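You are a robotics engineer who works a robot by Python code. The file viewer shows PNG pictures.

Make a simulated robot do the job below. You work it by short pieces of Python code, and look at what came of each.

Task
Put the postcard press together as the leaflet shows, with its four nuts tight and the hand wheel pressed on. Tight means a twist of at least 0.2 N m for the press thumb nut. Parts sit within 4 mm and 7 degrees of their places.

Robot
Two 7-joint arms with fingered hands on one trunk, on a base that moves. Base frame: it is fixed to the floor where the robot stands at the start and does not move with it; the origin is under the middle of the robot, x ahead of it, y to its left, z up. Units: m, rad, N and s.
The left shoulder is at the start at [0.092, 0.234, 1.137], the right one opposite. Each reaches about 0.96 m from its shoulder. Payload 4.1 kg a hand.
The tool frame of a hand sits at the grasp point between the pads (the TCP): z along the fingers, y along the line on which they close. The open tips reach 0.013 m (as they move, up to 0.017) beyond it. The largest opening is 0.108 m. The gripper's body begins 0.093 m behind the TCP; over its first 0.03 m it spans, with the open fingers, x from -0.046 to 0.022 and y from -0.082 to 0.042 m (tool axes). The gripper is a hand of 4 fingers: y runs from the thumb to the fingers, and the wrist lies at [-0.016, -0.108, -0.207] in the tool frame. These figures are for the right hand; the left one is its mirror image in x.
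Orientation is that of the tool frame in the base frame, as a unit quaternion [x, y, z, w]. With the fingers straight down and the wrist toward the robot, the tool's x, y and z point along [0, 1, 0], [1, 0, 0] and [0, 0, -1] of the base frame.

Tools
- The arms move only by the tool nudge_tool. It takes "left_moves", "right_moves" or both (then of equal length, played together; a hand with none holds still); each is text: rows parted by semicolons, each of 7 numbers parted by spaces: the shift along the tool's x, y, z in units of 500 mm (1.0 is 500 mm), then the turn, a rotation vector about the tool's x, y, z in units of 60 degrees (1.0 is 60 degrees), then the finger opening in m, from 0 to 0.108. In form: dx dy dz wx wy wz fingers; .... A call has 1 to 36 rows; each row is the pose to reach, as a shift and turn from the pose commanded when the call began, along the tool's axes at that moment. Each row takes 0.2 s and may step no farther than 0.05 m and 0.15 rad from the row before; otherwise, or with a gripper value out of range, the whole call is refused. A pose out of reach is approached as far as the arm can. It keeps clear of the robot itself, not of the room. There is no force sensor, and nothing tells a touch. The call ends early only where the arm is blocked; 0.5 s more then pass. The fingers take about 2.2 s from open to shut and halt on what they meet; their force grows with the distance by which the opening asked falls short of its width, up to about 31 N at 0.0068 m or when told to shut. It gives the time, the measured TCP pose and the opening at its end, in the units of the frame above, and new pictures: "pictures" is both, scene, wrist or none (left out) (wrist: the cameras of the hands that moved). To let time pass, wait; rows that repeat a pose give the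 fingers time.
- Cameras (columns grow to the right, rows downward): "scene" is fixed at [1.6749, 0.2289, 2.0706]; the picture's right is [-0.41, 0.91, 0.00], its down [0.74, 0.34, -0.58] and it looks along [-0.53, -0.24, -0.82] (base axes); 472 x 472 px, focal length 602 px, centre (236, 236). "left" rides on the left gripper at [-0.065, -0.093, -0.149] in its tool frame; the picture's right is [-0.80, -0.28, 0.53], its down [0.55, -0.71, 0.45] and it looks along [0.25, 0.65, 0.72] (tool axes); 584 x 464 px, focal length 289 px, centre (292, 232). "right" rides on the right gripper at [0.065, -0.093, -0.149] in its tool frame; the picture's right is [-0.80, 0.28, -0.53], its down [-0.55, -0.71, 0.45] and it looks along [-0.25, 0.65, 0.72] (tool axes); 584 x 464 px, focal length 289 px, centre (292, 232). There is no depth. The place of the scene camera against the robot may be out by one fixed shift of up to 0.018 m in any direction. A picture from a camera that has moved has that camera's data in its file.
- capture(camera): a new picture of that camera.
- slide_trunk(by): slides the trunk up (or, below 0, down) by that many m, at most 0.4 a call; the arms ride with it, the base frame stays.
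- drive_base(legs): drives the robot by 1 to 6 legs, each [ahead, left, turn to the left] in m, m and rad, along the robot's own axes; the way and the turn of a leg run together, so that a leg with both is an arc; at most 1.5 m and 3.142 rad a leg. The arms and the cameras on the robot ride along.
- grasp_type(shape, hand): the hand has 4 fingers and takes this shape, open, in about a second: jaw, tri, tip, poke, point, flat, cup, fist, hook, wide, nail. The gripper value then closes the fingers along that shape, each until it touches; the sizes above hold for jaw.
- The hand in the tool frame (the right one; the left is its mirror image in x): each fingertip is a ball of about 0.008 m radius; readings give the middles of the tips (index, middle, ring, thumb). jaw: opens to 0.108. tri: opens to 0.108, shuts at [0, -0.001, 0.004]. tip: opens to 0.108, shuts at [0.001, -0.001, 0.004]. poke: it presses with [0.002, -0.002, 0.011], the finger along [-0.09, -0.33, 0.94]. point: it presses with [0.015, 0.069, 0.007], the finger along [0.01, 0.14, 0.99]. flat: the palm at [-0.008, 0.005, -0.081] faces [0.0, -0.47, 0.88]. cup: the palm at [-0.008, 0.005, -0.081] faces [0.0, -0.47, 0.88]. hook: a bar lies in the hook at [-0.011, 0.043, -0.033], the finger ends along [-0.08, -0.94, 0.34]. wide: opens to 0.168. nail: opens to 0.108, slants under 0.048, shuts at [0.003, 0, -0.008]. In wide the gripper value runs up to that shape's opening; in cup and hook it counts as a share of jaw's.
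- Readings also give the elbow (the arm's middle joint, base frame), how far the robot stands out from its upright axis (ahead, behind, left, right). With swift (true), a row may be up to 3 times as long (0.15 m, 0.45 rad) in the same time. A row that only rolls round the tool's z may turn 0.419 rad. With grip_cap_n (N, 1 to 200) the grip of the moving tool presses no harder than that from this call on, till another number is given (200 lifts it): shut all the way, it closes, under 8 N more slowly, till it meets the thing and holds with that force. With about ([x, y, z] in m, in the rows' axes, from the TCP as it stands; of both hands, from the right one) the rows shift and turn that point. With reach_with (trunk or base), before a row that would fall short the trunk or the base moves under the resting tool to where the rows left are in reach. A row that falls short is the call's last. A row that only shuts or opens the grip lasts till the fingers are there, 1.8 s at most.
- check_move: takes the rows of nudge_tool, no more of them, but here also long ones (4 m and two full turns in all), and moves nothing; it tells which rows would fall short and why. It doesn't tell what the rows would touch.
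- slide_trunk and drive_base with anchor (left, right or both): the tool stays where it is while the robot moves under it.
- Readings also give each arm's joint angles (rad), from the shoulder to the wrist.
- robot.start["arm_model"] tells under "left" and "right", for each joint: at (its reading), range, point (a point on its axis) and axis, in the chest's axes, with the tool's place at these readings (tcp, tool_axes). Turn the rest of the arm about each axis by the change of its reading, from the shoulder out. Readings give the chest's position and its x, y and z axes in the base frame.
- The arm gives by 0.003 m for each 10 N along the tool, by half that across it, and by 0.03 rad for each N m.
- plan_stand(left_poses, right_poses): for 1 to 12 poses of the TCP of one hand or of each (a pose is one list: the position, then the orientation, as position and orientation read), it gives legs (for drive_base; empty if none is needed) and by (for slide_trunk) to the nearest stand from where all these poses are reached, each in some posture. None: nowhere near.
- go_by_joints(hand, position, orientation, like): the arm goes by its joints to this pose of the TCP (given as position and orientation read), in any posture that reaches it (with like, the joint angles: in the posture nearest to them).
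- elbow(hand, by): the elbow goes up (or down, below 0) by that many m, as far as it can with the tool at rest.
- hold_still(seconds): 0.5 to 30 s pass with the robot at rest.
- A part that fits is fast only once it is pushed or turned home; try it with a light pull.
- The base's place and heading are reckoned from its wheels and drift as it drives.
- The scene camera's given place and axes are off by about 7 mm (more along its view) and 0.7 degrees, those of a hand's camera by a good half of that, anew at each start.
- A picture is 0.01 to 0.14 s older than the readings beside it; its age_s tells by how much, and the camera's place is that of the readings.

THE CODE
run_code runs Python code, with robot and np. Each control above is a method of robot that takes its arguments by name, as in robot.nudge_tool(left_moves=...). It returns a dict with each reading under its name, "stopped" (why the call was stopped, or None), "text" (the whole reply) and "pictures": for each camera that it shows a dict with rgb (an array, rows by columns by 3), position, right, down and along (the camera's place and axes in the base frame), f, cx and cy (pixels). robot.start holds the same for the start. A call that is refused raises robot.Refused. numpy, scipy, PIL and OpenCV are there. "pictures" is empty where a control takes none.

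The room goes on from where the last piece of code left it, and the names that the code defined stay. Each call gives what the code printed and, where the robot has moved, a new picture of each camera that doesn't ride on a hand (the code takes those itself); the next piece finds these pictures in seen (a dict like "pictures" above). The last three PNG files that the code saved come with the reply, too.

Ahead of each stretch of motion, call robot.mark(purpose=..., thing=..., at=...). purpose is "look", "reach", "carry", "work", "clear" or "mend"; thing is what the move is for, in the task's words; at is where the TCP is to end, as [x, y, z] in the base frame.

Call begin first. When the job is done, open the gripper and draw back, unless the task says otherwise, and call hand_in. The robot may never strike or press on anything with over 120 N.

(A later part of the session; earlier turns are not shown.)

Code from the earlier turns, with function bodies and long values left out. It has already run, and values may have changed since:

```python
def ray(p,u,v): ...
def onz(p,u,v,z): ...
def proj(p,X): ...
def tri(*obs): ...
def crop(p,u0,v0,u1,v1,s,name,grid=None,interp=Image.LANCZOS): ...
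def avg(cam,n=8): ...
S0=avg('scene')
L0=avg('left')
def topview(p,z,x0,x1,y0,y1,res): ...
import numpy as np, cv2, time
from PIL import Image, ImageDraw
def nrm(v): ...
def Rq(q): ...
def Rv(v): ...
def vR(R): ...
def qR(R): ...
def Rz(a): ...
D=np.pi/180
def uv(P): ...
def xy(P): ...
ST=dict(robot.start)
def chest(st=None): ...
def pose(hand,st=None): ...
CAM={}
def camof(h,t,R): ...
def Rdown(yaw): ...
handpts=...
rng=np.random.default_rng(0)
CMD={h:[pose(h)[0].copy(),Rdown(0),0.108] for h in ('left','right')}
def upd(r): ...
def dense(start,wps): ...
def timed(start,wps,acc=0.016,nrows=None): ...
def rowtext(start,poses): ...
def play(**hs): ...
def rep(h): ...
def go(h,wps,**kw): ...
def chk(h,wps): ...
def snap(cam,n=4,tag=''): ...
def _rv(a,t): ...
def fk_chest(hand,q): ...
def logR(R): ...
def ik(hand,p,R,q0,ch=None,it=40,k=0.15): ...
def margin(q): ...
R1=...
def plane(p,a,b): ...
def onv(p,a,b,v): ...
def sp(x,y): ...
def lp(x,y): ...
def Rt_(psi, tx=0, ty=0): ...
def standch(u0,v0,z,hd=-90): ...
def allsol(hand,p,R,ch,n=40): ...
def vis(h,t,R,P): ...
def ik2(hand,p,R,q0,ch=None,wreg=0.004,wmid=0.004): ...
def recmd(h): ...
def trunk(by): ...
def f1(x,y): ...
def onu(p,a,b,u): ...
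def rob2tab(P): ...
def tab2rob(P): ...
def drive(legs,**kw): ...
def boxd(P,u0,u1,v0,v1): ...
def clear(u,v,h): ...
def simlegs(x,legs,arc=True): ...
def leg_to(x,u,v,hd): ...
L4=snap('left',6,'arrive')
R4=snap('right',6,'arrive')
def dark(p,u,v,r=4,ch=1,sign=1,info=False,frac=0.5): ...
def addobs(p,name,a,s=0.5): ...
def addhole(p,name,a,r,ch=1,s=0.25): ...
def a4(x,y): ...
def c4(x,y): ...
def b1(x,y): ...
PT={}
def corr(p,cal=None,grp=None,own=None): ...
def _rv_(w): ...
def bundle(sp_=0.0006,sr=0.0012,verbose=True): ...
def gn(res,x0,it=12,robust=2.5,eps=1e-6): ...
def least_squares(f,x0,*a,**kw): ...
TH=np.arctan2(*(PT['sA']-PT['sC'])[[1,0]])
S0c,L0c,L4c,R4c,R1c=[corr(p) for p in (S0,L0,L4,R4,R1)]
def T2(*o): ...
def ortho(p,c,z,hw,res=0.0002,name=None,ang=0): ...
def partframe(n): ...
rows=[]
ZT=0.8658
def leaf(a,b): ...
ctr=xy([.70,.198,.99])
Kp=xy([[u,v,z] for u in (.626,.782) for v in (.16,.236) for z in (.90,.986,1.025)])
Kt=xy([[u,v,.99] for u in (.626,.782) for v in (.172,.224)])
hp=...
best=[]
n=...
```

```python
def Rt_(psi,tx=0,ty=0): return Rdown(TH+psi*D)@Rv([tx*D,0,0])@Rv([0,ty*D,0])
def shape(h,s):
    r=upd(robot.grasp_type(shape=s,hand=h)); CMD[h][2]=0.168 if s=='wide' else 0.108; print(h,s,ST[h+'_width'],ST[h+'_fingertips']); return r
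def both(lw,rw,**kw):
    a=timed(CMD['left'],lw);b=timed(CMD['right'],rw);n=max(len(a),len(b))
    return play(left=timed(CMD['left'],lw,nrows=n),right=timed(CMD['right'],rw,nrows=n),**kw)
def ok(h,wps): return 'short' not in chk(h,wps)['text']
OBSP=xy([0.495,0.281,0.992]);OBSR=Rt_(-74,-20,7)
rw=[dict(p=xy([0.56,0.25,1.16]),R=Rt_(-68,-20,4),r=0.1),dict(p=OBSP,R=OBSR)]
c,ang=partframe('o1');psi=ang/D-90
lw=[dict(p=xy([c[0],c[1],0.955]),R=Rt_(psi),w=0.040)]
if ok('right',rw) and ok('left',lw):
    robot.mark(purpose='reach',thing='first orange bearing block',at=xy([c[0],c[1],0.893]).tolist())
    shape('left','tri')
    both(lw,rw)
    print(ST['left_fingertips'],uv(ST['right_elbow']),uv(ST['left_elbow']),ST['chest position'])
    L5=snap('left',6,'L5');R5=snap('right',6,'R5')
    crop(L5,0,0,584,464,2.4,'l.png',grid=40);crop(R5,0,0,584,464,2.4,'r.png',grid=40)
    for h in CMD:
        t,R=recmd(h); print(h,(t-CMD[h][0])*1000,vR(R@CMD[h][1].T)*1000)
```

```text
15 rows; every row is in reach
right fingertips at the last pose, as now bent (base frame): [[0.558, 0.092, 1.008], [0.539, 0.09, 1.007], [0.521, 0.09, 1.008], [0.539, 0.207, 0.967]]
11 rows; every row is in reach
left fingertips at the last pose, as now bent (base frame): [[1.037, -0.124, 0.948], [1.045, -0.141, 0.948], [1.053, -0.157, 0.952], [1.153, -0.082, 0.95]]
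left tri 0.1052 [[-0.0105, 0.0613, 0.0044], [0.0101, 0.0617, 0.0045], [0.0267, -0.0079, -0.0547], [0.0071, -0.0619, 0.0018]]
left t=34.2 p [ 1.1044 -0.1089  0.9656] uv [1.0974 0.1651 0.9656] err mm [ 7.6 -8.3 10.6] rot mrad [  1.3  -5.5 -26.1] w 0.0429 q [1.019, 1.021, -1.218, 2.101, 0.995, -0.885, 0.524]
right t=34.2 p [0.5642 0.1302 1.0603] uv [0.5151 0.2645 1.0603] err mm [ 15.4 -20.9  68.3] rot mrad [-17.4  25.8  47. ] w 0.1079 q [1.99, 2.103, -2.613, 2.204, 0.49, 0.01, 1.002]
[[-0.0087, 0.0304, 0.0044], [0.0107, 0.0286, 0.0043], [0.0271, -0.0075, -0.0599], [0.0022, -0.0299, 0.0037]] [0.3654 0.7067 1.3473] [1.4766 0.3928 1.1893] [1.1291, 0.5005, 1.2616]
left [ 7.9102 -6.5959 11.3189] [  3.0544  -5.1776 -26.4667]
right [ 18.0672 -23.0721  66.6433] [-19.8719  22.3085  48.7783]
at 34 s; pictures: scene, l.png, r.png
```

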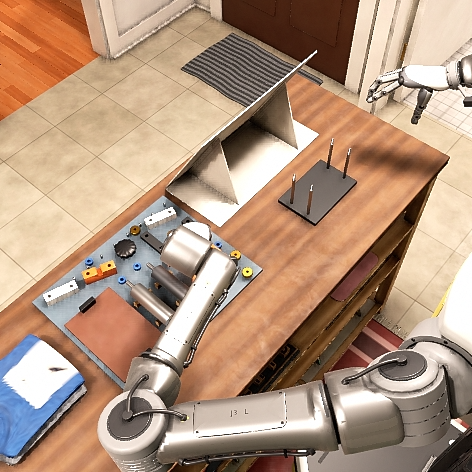

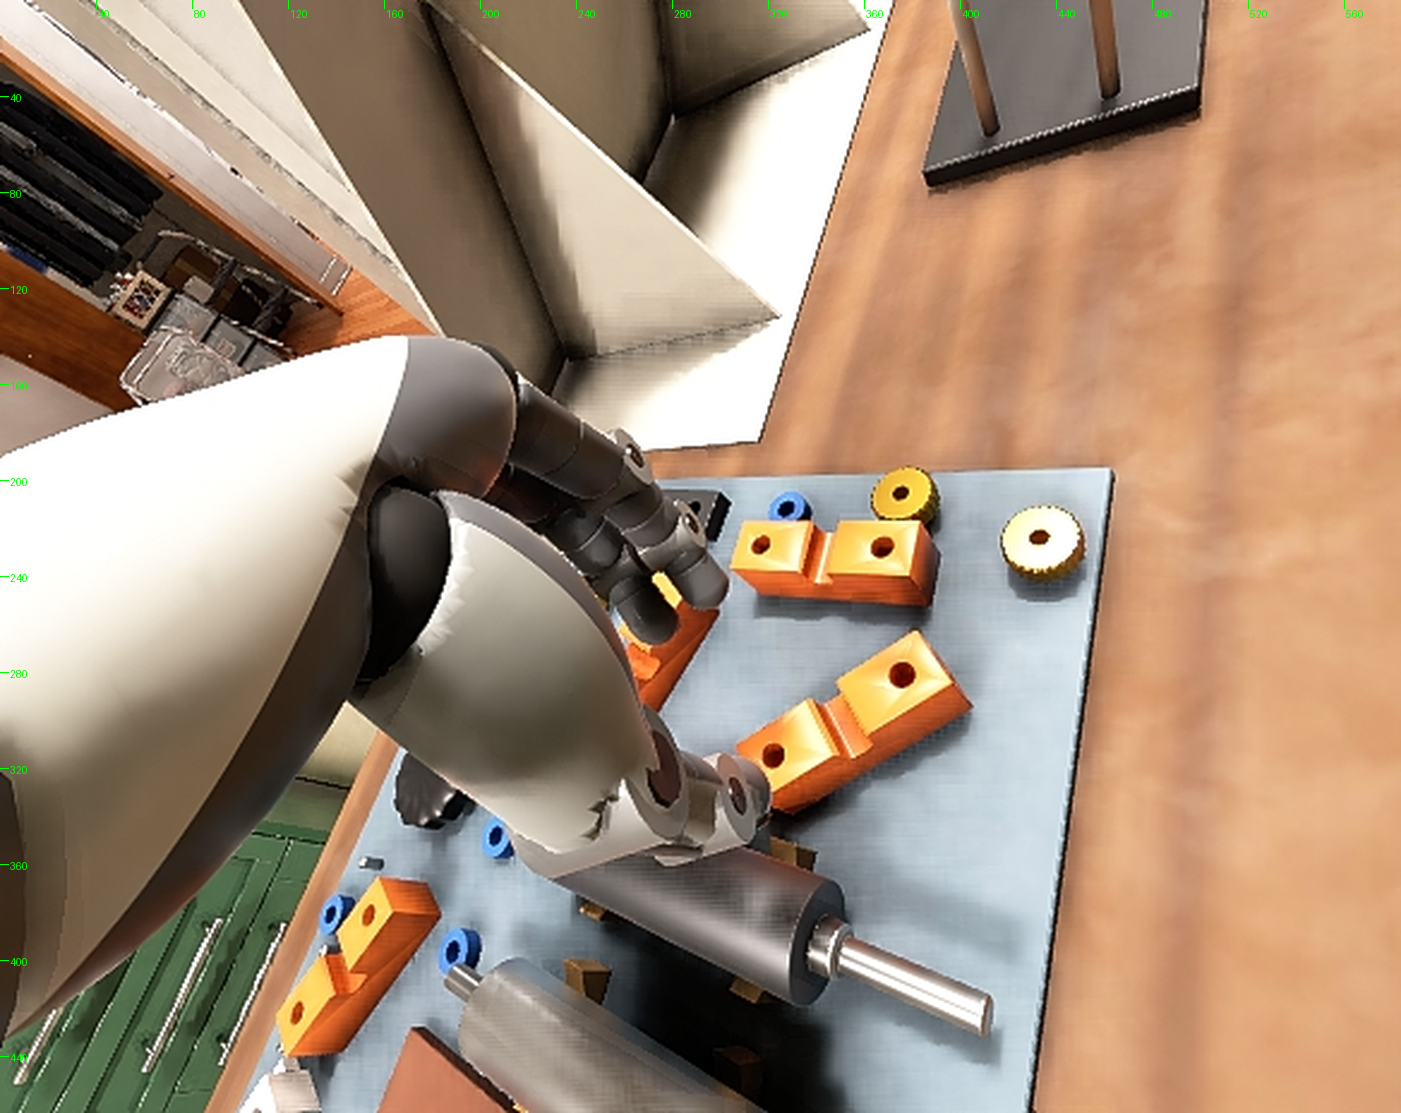

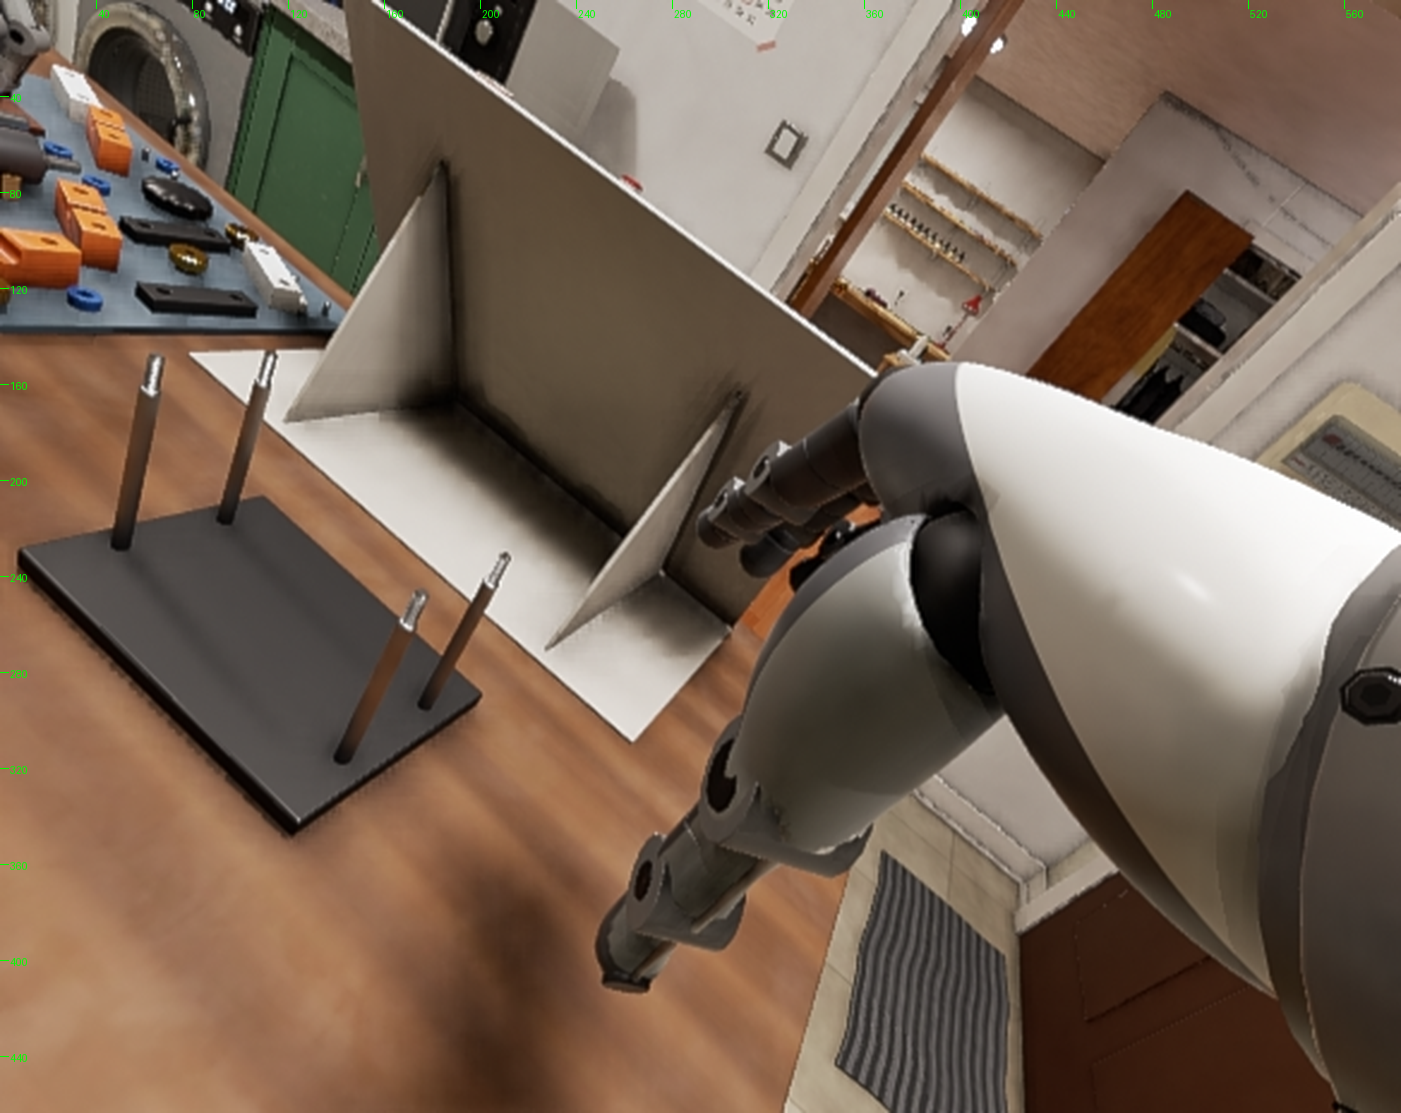

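```python
def upd(r):
    for k,v in r.items():
        if k not in('pictures','text'): ST[k]=v
    global LAST; LAST=r
    extra=[l for l in r['text'].split('\n') if not any(l.startswith(k) for k in ('clock','left_','right_','trunk travel','robot x','stands out','chest'))]
    extra=[l for l in extra if 'joints allow a turn' not in l and l.strip()]
    if r.get('stopped') or extra: print('NOTE:',r.get('stopped'),extra)
    r['bad']=bool(r.get('stopped')) or any('short' in l or 'block' in l for l in extra)
    return r
def play(**hs):
    kw={k:hs.pop(k) for k in list(hs) if k not in('left','right')}
    n=max(len(v) for v in hs.values())
    hs={h:list(v)+[v[-1]]*(n-len(v)) for h,v in hs.items()}
    for i in range(0,n,36):
        a={h+'_moves':rowtext(CMD[h],v[i:i+36]) for h,v in hs.items()}
        r=upd(robot.nudge_tool(**a,**kw))
        for h,v in hs.items():
            e=v[i:i+36][-1]; CMD[h]=[np.array(e[0]),e[1],e[2]]
            if np.linalg.norm(pose(h)[0]-e[0])>0.012 or np.linalg.norm(vR(pose(h)[1].T@e[1]))>0.05: r['bad']=True
        if r['bad']:
            for h in hs: rep(h)
            for h in hs: CMD[h][0],CMD[h][1]=recmd(h)
            print(r['text'][:300]); raise RuntimeError('move ended short')
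    for h in hs: rep(h)
    return r
for h in CMD: CMD[h][0],CMD[h][1]=recmd(h)
print({k:v for k,v in ST.items() if 'allow' in k or 'short' in k}, [k for k in ST])
def selfmotion(h,q,dirn,steps=60,ds=0.08):
    q=np.array(q,float);t0,R0_,_,_=fk_chest(h,q);prev=None;out=[]
    for i in range(steps):
        t,R,pts,axs=fk_chest(h,q);J=np.vstack([np.cross(axs,t-pts).T,axs.T]);n=np.linalg.svd(J)[2][-1]
        if prev is None:
            if (fk_chest(h,q+n*.01)[2][3][2]-pts[3][2])*dirn<0:n=-n
        elif n@prev<0:n=-n
        prev=n;q=q+n*ds
        for k in range(3):
            t,R,pts,axs=fk_chest(h,q);J=np.vstack([np.cross(axs,t-pts).T,axs.T]);q=q+np.linalg.pinv(J,1e-4)@np.concatenate([t0-t,logR(R0_@R.T)])
        c,C=chest();out.append((q.copy(),uv(C@pts[3]+c)))
    return out
for q,e in selfmotion('right',ST['right_joint angles'],-1,70)[::6]: print(q.round(2),e.round(2),round(margin(q),2))
qd,e,_=ik2('right',OBSP,OBSR,[-0.28,0.84,0.44,2.21,1.25,-1.05,-0.09]);q0=np.array(ST['right_joint angles']);c,C=chest()
for s in np.linspace(0,1,9):
    t,R,pts,_=fk_chest('right',q0+(qd-q0)*s); H=uv((handpts@R.T+t)@C.T+c); print(uv(C@t+c).round(2),H[:,2].min().round(2),H[:,0].max().round(2),uv(C@pts[3]+c).round(2))
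```

```text
{"right joints allow a turn about the tool's z of": [0.0, -5.76], "left joints allow a turn about the tool's z of": [3.491, -2.269]} ['stopped', 'clock', 'left_position', 'left_orientation', 'left_width', 'left_shape', 'left_fingertips', 'left_joint angles', 'left_elbow', 'right_position', 'right_orientation', 'right_width', 'right_shape', 'right_fingertips', 'right_joint angles', 'right_elbow', 'trunk travel left (down, up)', 'robot x, y, heading', 'stands out', 'chest position', 'chest axes', "right joints allow a turn about the tool's z of", "left joints allow a turn about the tool's z of", 'right hand out of reach, approached as far as the arm can']
[ 2.    2.1  -2.62  2.19  0.43  0.02  1.06] [0.37 0.73 1.35] -0.06
[ 2.07  2.11 -2.7   2.13  0.1   0.07  1.37] [0.37 0.73 1.35] -0.14
[ 2.18  2.13 -2.78  2.05 -0.22  0.13  1.68] [0.37 0.73 1.34] -0.22
[ 2.31  2.17 -2.85  1.98 -0.55  0.21  1.99] [0.37 0.73 1.32] -0.28
[ 2.45  2.25 -2.88  1.92 -0.87  0.32  2.28] [0.37 0.74 1.29] -0.31
[ 2.6   2.4  -2.85  1.88 -1.17  0.51  2.51] [0.37 0.75 1.24] -0.28
[ 2.76  2.61 -2.76  1.86 -1.43  0.78  2.62] [0.4  0.75 1.16] -0.2
[ 2.92  2.84 -2.63  1.85 -1.63  1.07  2.64] [0.44 0.72 1.08] -0.28
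[ 3.09  3.07 -2.47  1.84 -1.81  1.37  2.59] [0.49 0.68 1.02] -0.5
[ 3.28  3.27 -2.29  1.85 -2.    1.65  2.49] [0.55 0.62 0.98] -0.7
[ 3.47  3.43 -2.09  1.86 -2.21  1.89  2.34] [0.61 0.56 0.98] -0.86
[ 3.67  3.54 -1.87  1.89 -2.45  2.08  2.15] [0.66 0.5  0.99] -0.98
[0.52 0.27 1.06] 1.02 0.57 [0.37 0.73 1.35]
[0.53 0.22 1.08] 1.05 0.58 [0.37 0.67 1.38]
[0.57 0.18 1.08] 1.05 0.65 [0.37 0.61 1.38]
[0.64 0.16 1.07] 1.03 0.71 [0.38 0.56 1.34]
[0.69 0.15 1.06] 1.02 0.76 [0.38 0.54 1.28]
[0.71 0.15 1.05] 1.01 0.78 [0.38 0.54 1.2 ]
[0.68 0.16 1.04] 1.0 0.75 [0.39 0.58 1.13]
[0.61 0.2  1.02] 0.98 0.67 [0.41 0.66 1.06]
[0.49 0.28 0.99] 0.95 0.54 [0.44 0.76 1.03]
at 34 s; pictures: none, as the robot has not moved
```

```python
for q,e in selfmotion('right',ST['right_joint angles'],+1,130)[::8]: print(q.round(2),e.round(2),round(margin(q),2))
t,R=CMD['right'][:2]
print('right tips',uv(np.array(ST['right_fingertips'])@R.T+t),'knuckles',uv(np.array([[.026,.042,-.09],[-.05,.042,-.09],[.022,-.08,-.1],[.065,-.093,-.149]])@R.T+t))
print(ST['right hand out of reach, approached as far as the arm can'])
for P,a in (([0.475,0.225,0.99],(-65,-18,15)),([0.48,0.21,1.0],(-68,-22,10)),([0.49,0.25,1.0],(-70,-20,7))):
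    print(P,a,vis('right',xy(P),Rt_(*a),Kp).mean(),uv(xy(P)+Rt_(*a)@CAM['right'][0]));chk('right',[dict(p=xy(P),R=Rt_(*a))])
```

```text
[ 1.99  2.1  -2.6   2.21  0.55  0.    0.95] [0.37 0.73 1.35] -0.04
[ 2.07  2.13 -2.6   2.27  0.99 -0.1   0.52] [0.37 0.73 1.34] -0.04
[ 2.39  2.28 -2.74  2.28  1.28 -0.34  0.2 ] [0.37 0.75 1.29] -0.17
[ 2.7   2.6  -2.75  2.26  1.33 -0.75  0.02] [0.4  0.76 1.17] -0.18
[ 2.95  2.94 -2.64  2.24  1.26 -1.19 -0.11] [0.46 0.72 1.05] -0.38
[ 3.22  3.25 -2.47  2.22  1.13 -1.61 -0.26] [0.55 0.64 0.98] -0.69
[ 3.51  3.49 -2.26  2.19  0.91 -1.97 -0.46] [0.64 0.54 0.97] -0.92
[ 3.82  3.62 -2.03  2.14  0.6  -2.21 -0.75] [0.7  0.45 1.02] -1.06
[ 4.11  3.66 -1.81  2.07  0.23 -2.31 -1.09] [0.74 0.39 1.08] -1.14
[ 4.36  3.64 -1.58  1.99 -0.16 -2.3  -1.45] [0.75 0.35 1.16] -1.4
[ 4.62  3.57 -1.32  1.92 -0.54 -2.17 -1.79] [0.75 0.33 1.24] -1.65
[ 4.87  3.42 -1.05  1.87 -0.87 -1.95 -2.07] [0.72 0.34 1.34] -1.91
[ 5.13  3.2  -0.79  1.85 -1.16 -1.63 -2.28] [0.67 0.37 1.44] -2.16
[ 5.36  2.91 -0.56  1.84 -1.4  -1.25 -2.4 ] [0.59 0.44 1.5 ] -2.39
[ 5.58  2.59 -0.39  1.85 -1.66 -0.85 -2.42] [0.51 0.53 1.52] -2.61
[ 5.82  2.31 -0.29  1.89 -1.98 -0.49 -2.28] [0.44 0.61 1.49] -2.85
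[ 6.08  2.15 -0.34  1.95 -2.38 -0.27 -1.97] [0.41 0.65 1.46] -3.11
right tips [[0.5463 0.2118 1.0778]
 [0.5288 0.2042 1.0763]
 [0.5109 0.1984 1.0786]
 [0.4933 0.3138 1.0343]] knuckles [[0.5364 0.263  1.1597]
 [0.4659 0.2355 1.1528]
 [0.4929 0.372  1.1248]
 [0.5186 0.414  1.1695]]
row 13 (row 13: joint 3 at its end (1 is at the shoulder); short by 0.027 m and 0.017 rad)
[0.475, 0.225, 0.99] (-65, -18, 15) 1.0 [0.4386 0.3604 1.1141]
5 rows; every row is in reach
right fingertips at the last pose, as now bent (base frame): [[0.533, 0.056, 0.991], [0.516, 0.05, 0.987], [0.497, 0.047, 0.986], [0.498, 0.168, 0.954]]
[0.48, 0.21, 1.0] (-68, -22, 10) 0.75 [0.4609 0.3591 1.1117]
5 rows; right hand would fall short: row 2 (row 2: joint 3 at its end (1 is at the shoulder); short by 0.021 m and 0.017 rad; another posture of the arm reaches the last pose; with reach_with the robot looks for a place from which the rows are in reach)
right fingertips at the last pose, as now bent (base frame): [[0.531, 0.04, 1.004], [0.512, 0.036, 1.001], [0.494, 0.034, 1.002], [0.502, 0.151, 0.96]]
[0.49, 0.25, 1.0] (-70, -20, 7) 1.0 [0.4854 0.3981 1.1146]
4 rows; right hand would fall short: row 1, 2, 3, 4 (row 1: joint 3 at its end (1 is at the shoulder); short by 0.006 m and 0.0 rad; another posture of the arm reaches the last pose; with reach_with the robot looks for a place from which the rows are in reach)
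right fingertips at the last pose, as now bent (base frame): [[0.549, 0.074, 1.002], [0.53, 0.071, 1.0], [0.512, 0.07, 1.002], [0.524, 0.188, 0.963]]
at 34 s; pictures: scene
```

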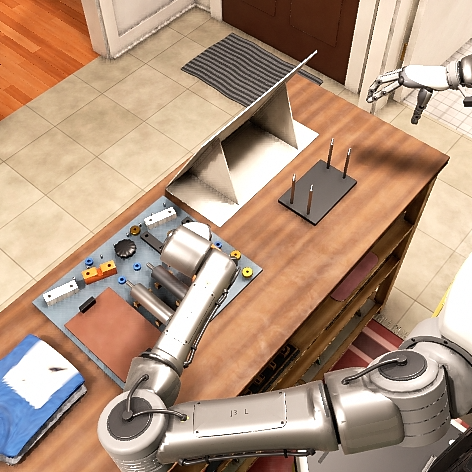

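```python
def autoholes(p,names,rad=None,s=0.25):
    c=corr(p)
    for n in names:
        a=proj(c,PT[n]); k=np.linalg.norm(proj(c,PT[n]+0.001*nrm(np.cross(PT[n]-c['position'],[0,0,1])))-a)
        r=(rad or (0.0065 if n[0]=='n' else 0.008))*1000*k
        for it in range(2):
            b=dark(p,*a,r,info=True)
            if b is None: break
            a=b[0]
        if b is None or b[1]>5: print('skip',n); continue
        addobs(p,n,a,s); print(n,(np.array(a)-proj(c,PT[n])).round(1),'dia mm %.1f'%(b[2][1]/k),end='; ')
    print()
autoholes(L5,['o1a','o1b','o2a','o2b','n1','n2','o4a','o4b'])
crop(R5,0,140,220,355,6,'a.png',grid=10)
crop(L5,370,0,510,90,8,'b.png',grid=10)
```

```text
o1a [ 3.4 -0.7] dia mm 8.3; o1b [ 3.7 -1. ] dia mm 8.6; o2a [ 3.1 -0.8] dia mm 8.4; o2b [ 3.4 -0.8] dia mm 8.4; n1 [ 3.7 -0.8] dia mm 6.2; n2 [ 3.1 -0.6] dia mm 6.2; o4a [ 2.7 -1. ] dia mm 8.6; o4b [ 2.7 -1. ] dia mm 8.5;
at 34 s; pictures: a.png, b.png
```

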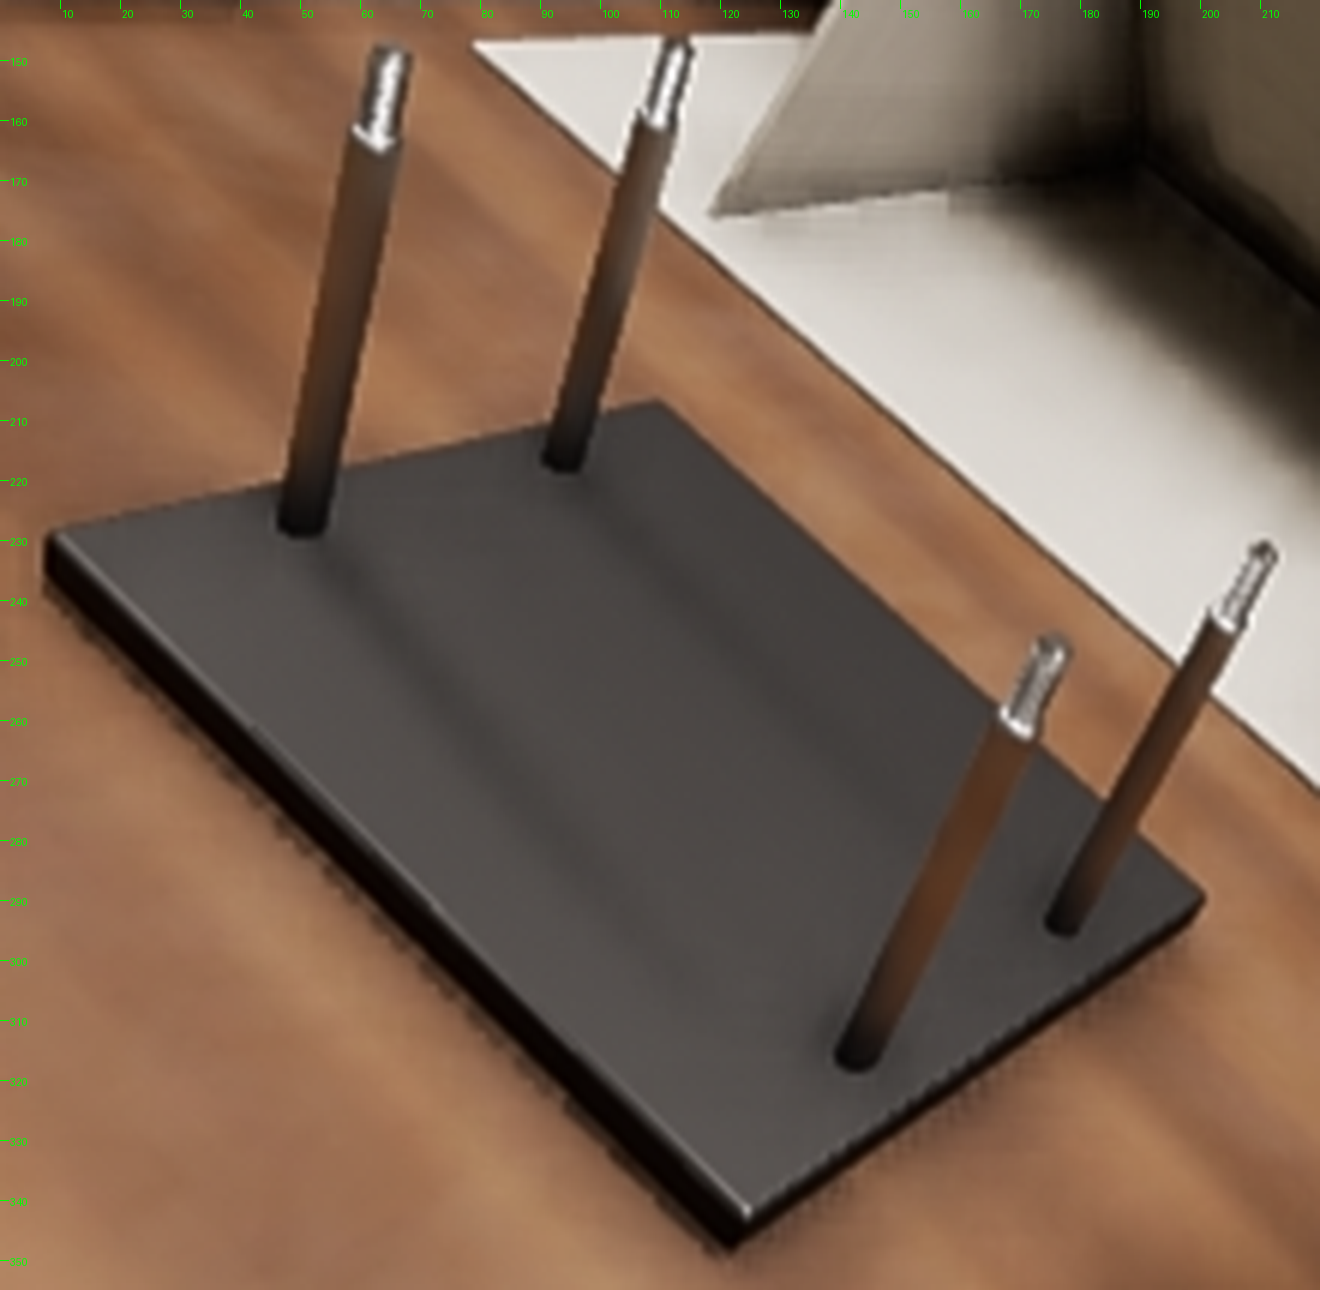

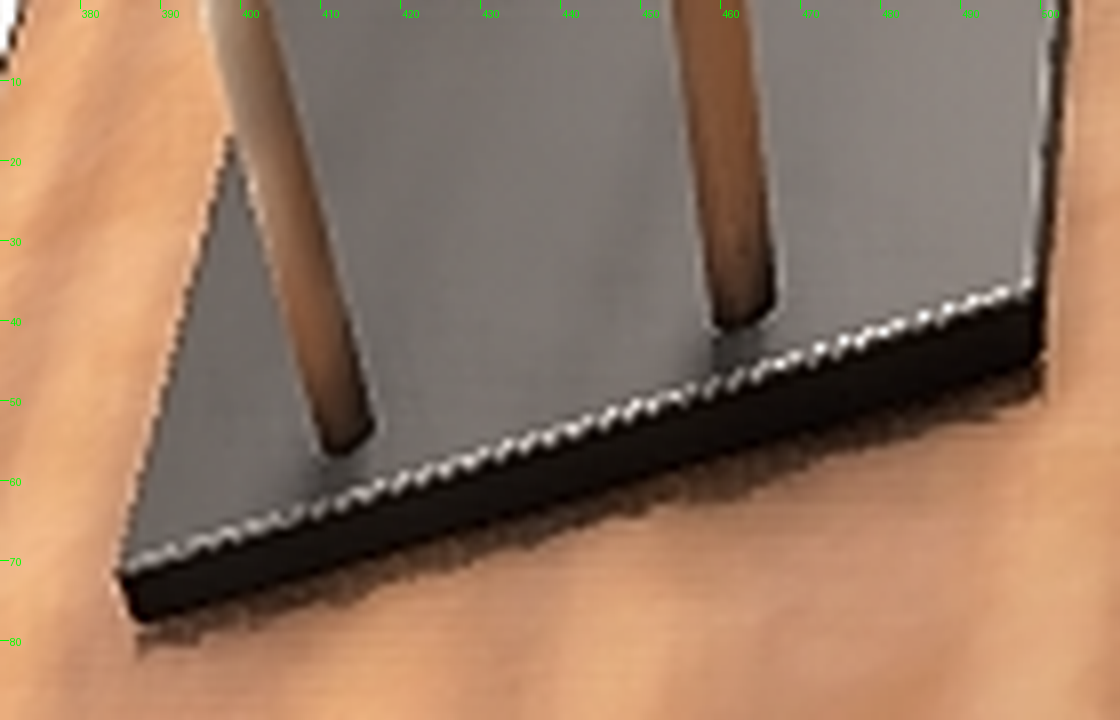

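```python
for k,a in {'sA':(391,52),'sB':(679,44),'sC':(1053,645),'sD':(1264,550),'cA':(50,530),'cB':(660,399),'cC':(745,1218),'cD':(1205,895)}.items(): addobs(R5,k,(a[0]/6,140+a[1]/6),0.45)
for k,a in {'cB':(121,572),'cA':(1036,287)}.items(): addobs(L5,k,(370+a[0]/8,a[1]/8),0.5)
crop(R5,0,15,150,145,8,'a.png',grid=10)
autoholes(R5,['o2a','k1a','k1b','o3b'],s=0.4)
bundle()
def show():
    for n in ('sA','sB','sC','sD','cA','o1a','o1b','o3a','o3b','n1','k1a','w1a','bed1'): print(n,uv(PT[n]),end='; ')
    print('\nspacing',np.linalg.norm(PT['sA']-PT['sB']),np.linalg.norm(PT['sA']-PT['sC']),'dir',np.arctan2(*(PT['sA']-PT['sC'])[[1,0]])/D)
show()
# fingertips as the left camera sees them
def overlay(p,segs,box,s,name,pts=None):
    im=crop(p,*box,s,name,grid=10); d=ImageDraw.Draw(im); c=corr(p) if 'cam' in p else p
    for P,col in segs:
        q=(proj(c,np.array(P)).reshape(-1,2)-box[:2])*s; d.line([tuple(a) for a in q],fill=col,width=1)
    for q,col in (pts or []):
        for a in (np.array(q).reshape(-1,2)-box[:2])*s: d.ellipse([a[0]-1.5,a[1]-1.5,a[0]+1.5,a[1]+1.5],fill=col)
    im.save(name); return im
def circ(c,n,r,k=32):
    n=nrm(n);a=nrm(np.cross(n,[1,0,0] if abs(n[0])<.9 else [0,1,0]));b=np.cross(n,a);t=np.linspace(0,2*np.pi,k+1)
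    return np.array(c)+r*(np.outer(np.cos(t),a)+np.outer(np.sin(t),b))
def toolpose(p):
    """true tool pose at a picture: nominal camera place plus this picture's own correction"""
    c=corr(p,np.zeros(6)); M=np.stack([c['right'],c['down'],c['along']],1); U,_,Vt=np.linalg.svd(M@CAM[p['cam']][1].T); R=U@Vt
    return c['position']-R@CAM[p['cam']][0],R
def tipsegs(p):
    t,R=toolpose(p);c=corr(p);T=np.array(p['st'][p['cam']+'_fingertips'])@R.T+t
    return [(circ(x,x-c['position'],0.008),(0,255,0)) for x in T]
overlay(L5,tipsegs(L5),(220,170,360,370),5,'b.png')
```

```text
o2a [-0.5  0.2] dia mm 7.2; k1a [-0.3  0.2] dia mm 8.5; k1b [-0.5  0.2] dia mm 8.2; o3b [-0.2  0.2] dia mm 7.8; 
left [ 1.3  3.8  3.  -2.4  0.7  7.6] +- [1.4 1.5 1.9 1.7 1.5 1.9]
right [ 1.7 -1.1 -5.4  3.5 -1.9  3.3] +- [1.7 1.8 1.7 1.9 2.3 1.7]
scene [ 36.8  34.4 -32.3  -5.3 -26.7 -25.4] +- [4.3 4.7 3.5 3.1 2.9 2.2]
groups {0: array([0.0339, 0.0292, 0.0354]), 1: array([0.0335, 0.0188, 0.0332])}
S0 32 rms 0.14 [ 0.  0.  0. -0. -0.  0.] []
L0 26 rms 0.18 [-0.1 -0.2 -0.2 -0.1  0.3 -0.4] []
L4 31 rms 0.14 [ 0.1  0.4 -0.3  0.4 -0.5 -0.9] []
R4 17 rms 0.16 [ 0.1 -0.  -0.2  0.1 -0.5  0.1] []
R1 4 rms 0.09 [ 0.1  0.2  0.2  0.4 -0.4  0.3] []
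L3 6 rms 0.38 [ 0.   0.   0.  -0.1  0.1  0. ] []
L5 10 rms 0.13 [ 0.2 -0.6  0.2 -0.9  0.1  1. ] []
R5 12 rms 0.20 [-0.3  0.3  0.1  0.3  0.6 -0.4] []
sA sd [1.3 1.2 2.2]
sA [0.7794 0.2249 0.9839]; sB [0.7793 0.1731 0.9839]; sC [0.6241 0.2254 0.9839]; sD [0.624  0.1736 0.9839]; cA [0.7926 0.2576 0.8739]; o1a [1.104  0.1525 0.8962]; o1b [1.0696 0.1912 0.8962]; o3a [1.1015 0.0623 0.8962]; o3b [1.0524 0.0788 0.8962]; n1 [1.0127 0.2237 0.8847]; k1a [0.9947 0.0155 0.8804]; w1a [ 1.0559 -0.0506  0.8892]; bed1 [1.2471 0.0043 0.8752]; 
spacing 0.05181899881946506 0.1552641698727472 dir -14.357984829389789
at 34 s; pictures: a.png, b.png
```

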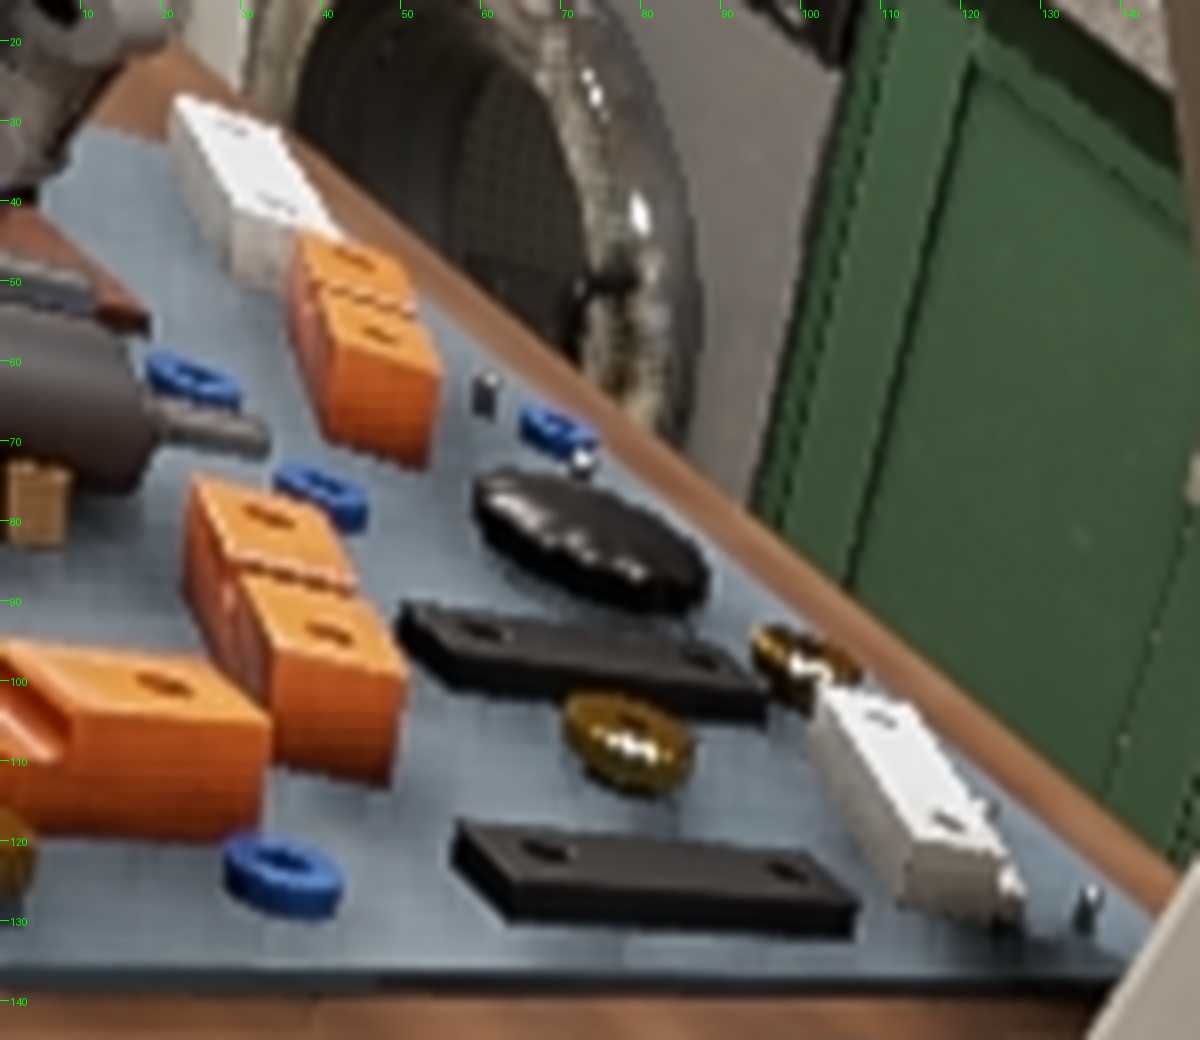

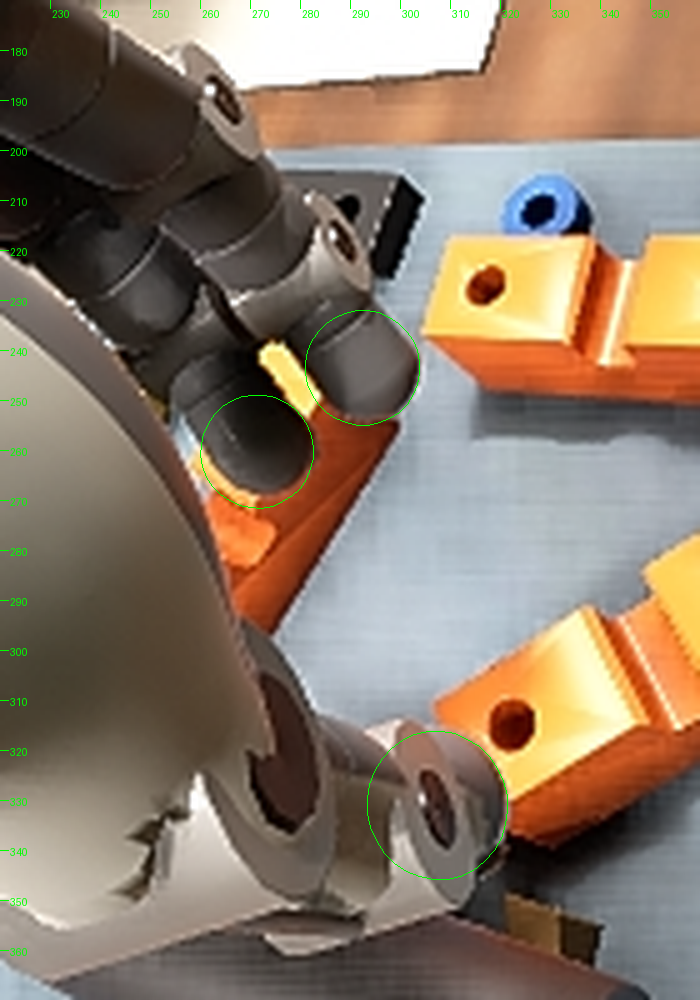

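```python
def resync(h,verbose=True):
    t,R=recmd(h)
    if verbose: print(h,'cam-derived minus cmd mm',(uv(t-CMD[h][0])*1000).round(2),'mrad',(uv(vR(R@CMD[h][1].T))*1000).round(1))
    return t,R
def grip(h,w,cap=None,n=1):
    kw={'grip_cap_n':cap} if cap else {}
    r=play(**{h:[(CMD[h][0],CMD[h][1],w)]*n},**kw); print('tips',ST[h+'_fingertips']); return r
c,ang=partframe('o1');psi=ang/D-90;print(c,psi)
Rg=Rt_(psi); pg=xy([c[0],c[1],c[2]-0.026+0.0145+0.0043])-Rg@[0.001,0,0]
robot.mark(purpose='reach',thing='first orange bearing block',at=pg.tolist())
go('left',[dict(p=pg+[0,0,0.035],R=Rg,w=0.040,v=0.02,r=0.02),dict(p=pg,v=0.014)])
resync('left')
L6=snap('left',4,'L6')
grip('left',0.0,12)
L7=snap('left',4,'L7')
a=crop(L6,230,190,400,370,4,'a.png',grid=10);b=crop(L7,230,190,400,370,4,'a.png',grid=10)
Image.fromarray(np.hstack([a,b])).save('a.png')
```

```text
[1.0868 0.1719 0.8962] -138.3318321601654
left t=36.0 p [ 1.0939 -0.1013  0.8882] uv [1.0854 0.1699 0.8882] err mm [-1.4 -2.5 -0.8] rot mrad [-2.7 -0.7  0. ] w 0.0401 q [0.885, 0.922, -1.253, 2.018, 0.792, -0.836, 0.569]
left cam-derived minus cmd mm [-1.76 -0.98  0.42] mrad [-4.   2.8  1.3]
left t=37.5 p [ 1.0944 -0.1015  0.888 ] uv [1.0859 0.1698 0.888 ] err mm [-0.9 -2.7 -1. ] rot mrad [-2.7 -0.7  0. ] w 0.0174 q [0.883, 0.923, -1.253, 2.018, 0.792, -0.836, 0.569]
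tips [[-0.0103, 0.0155, 0.0043], [0.0086, 0.014, 0.0038], [0.0271, -0.0075, -0.0621], [0.0001, -0.0182, 0.0023]]
at 38 s; pictures: scene, a.png
```

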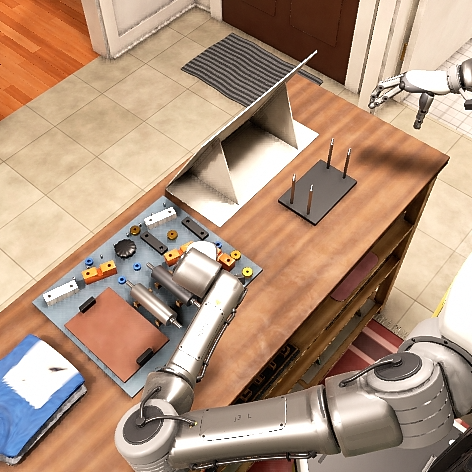

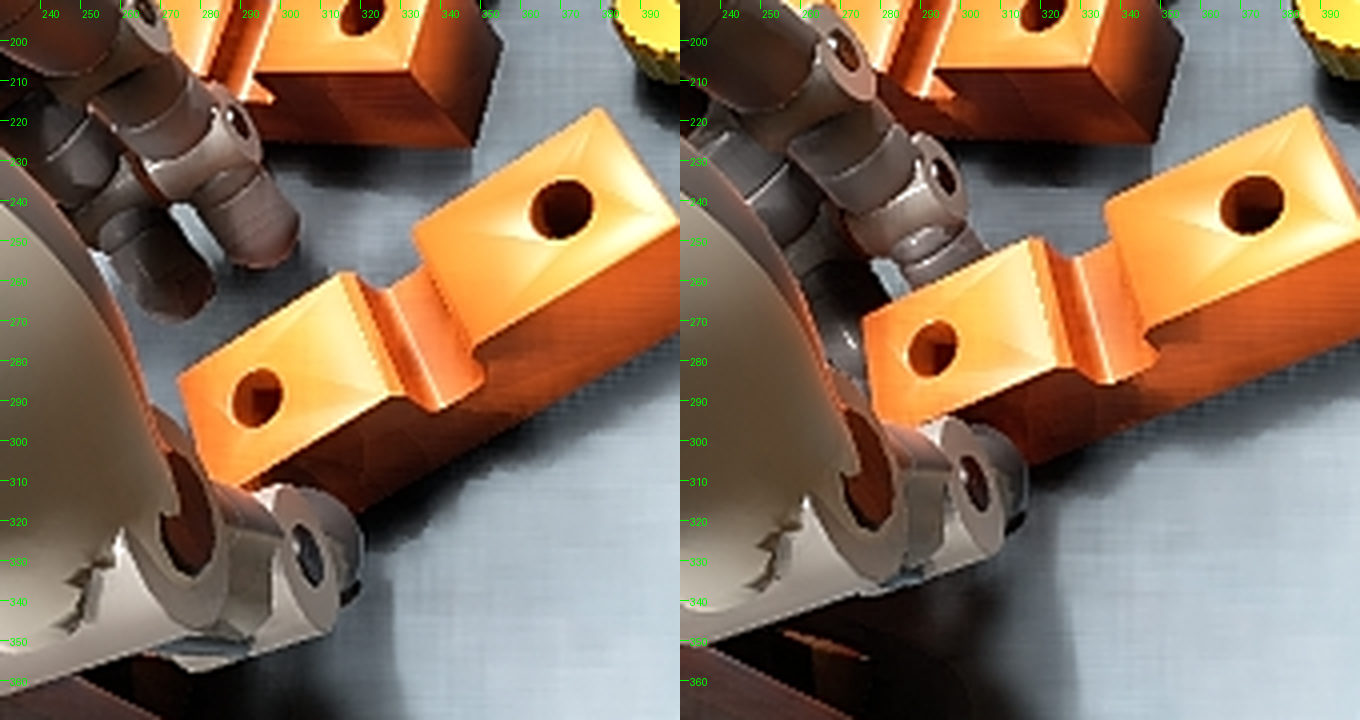

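```python
segs=[(circ(PT[n],[0,0,1],0.0043),(0,255,0)) for n in PT if n[0] in 'onk']
overlay(L6,segs+tipsegs(L6),(200,60,584,464),3,'a.png')
print(L6['position'],L6['along'],L6['age_s'],ST['robot x, y, heading'],ST['chest position'],L5['st']['chest position'])
print(proj(corr(L6),PT['o1a']),proj(corr(L6),PT['o1b']))
```

```text
[1.1463 0.0018 1.0379] [-0.4625 -0.5234 -0.7157] 0.026 [1.1199, 0.483, -1.813] [1.1291, 0.5007, 1.2616] [1.1291, 0.5005, 1.2616]
[252.4851 305.1666] [319.8731 261.5021]
at 38 s; pictures: a.png
```

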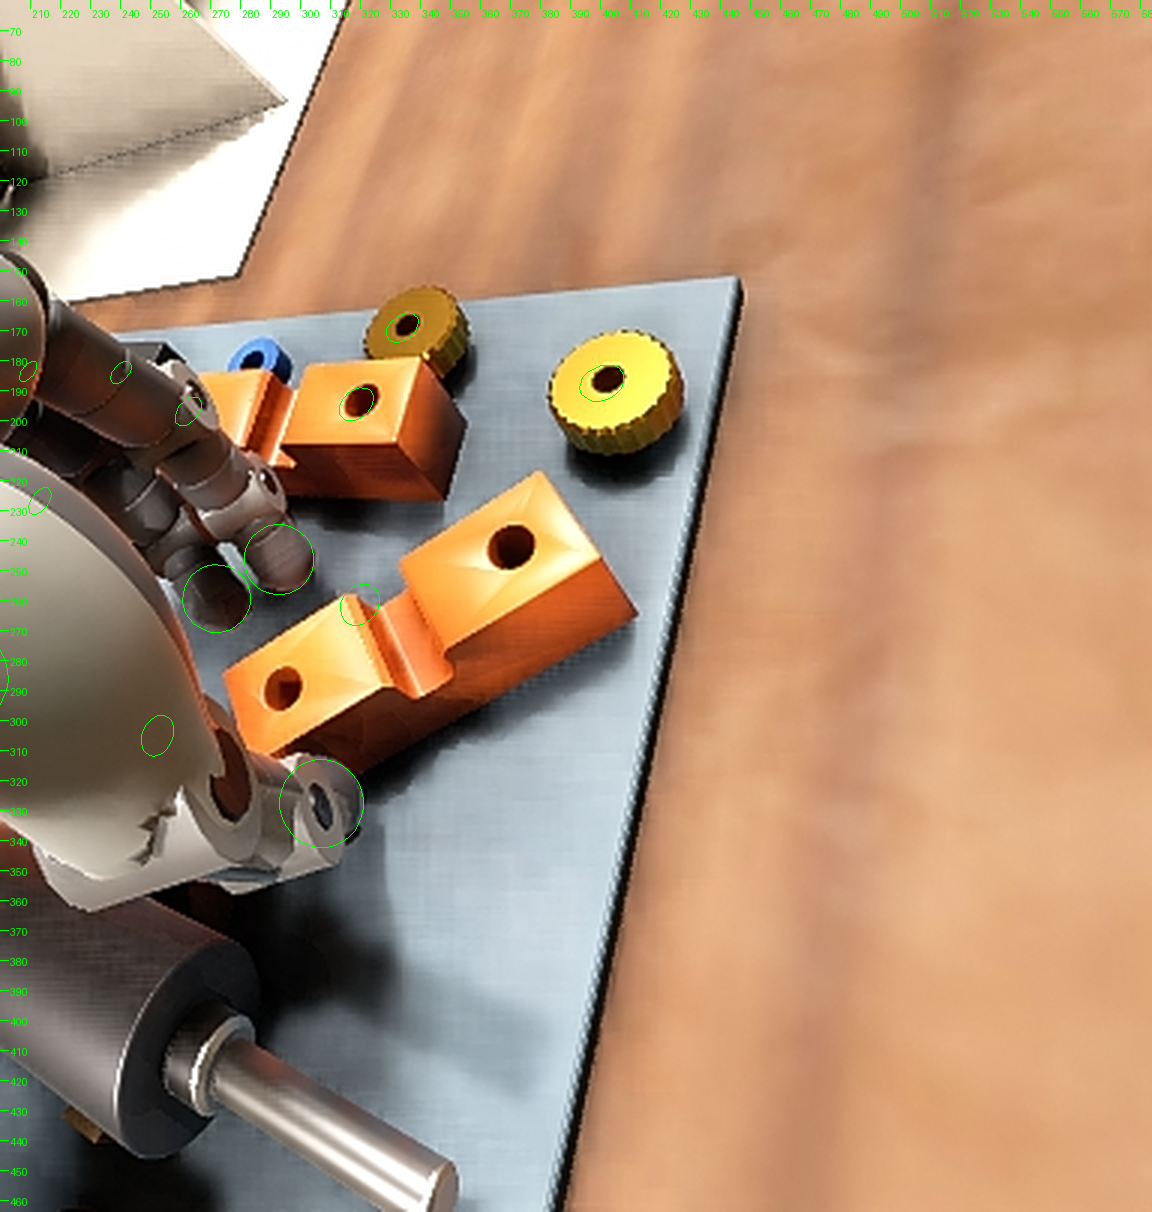

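```python
for p,hs in ((L6,[(294.3,289.2),(370.5,242.2)]),(L7,[(293,277),(373,241.2)])):
    c=corr(p);H=[dark(p,*h,12) for h in hs];P=[onz(c,*h,0.8962) for h in H]
    t,R=toolpose(p)
    print(H,uv(P[0]),uv(P[1]),np.linalg.norm(P[0]-P[1]),np.arctan2(*(uv(P[0]-P[1]))[[1,0]])/D,'tool',[(x-t)@R for x in P])
print(uv(PT['o1a']),uv(PT['o1b']))
a=crop(L7,200,120,460,400,4.5,'a.png',grid=20)
R6=snap('right',4,'R6');b=crop(R6,0,0,160,160,6,'b.png',grid=20)
S6=snap('scene',2);crop(S6,130,200,280,340,7,'c.png',grid=20)
```

```text
[(np.float32(294.3883), np.float32(289.64377)), (np.float32(370.52844), np.float32(242.40047))] [1.0888 0.18   0.8962] [1.055  0.2188 0.8962] 0.05149768723013948 -48.98597801864338 tool [array([-0.0033, -0.0088, -0.0068]), array([-0.0547, -0.0094, -0.0069])]
[(np.float32(293.34055), np.float32(277.39722)), (np.float32(373.11234), np.float32(241.29501))] [1.0823 0.1765 0.8962] [1.0548 0.2201 0.8962] 0.05156381074890681 -57.76165435722847 tool [array([-0.0054, -0.0013, -0.007 ]), array([-0.0562, -0.0099, -0.0071])]
[1.104  0.1525 0.8962] [1.0696 0.1912 0.8962]
at 38 s; pictures: a.png, b.png, c.png
```

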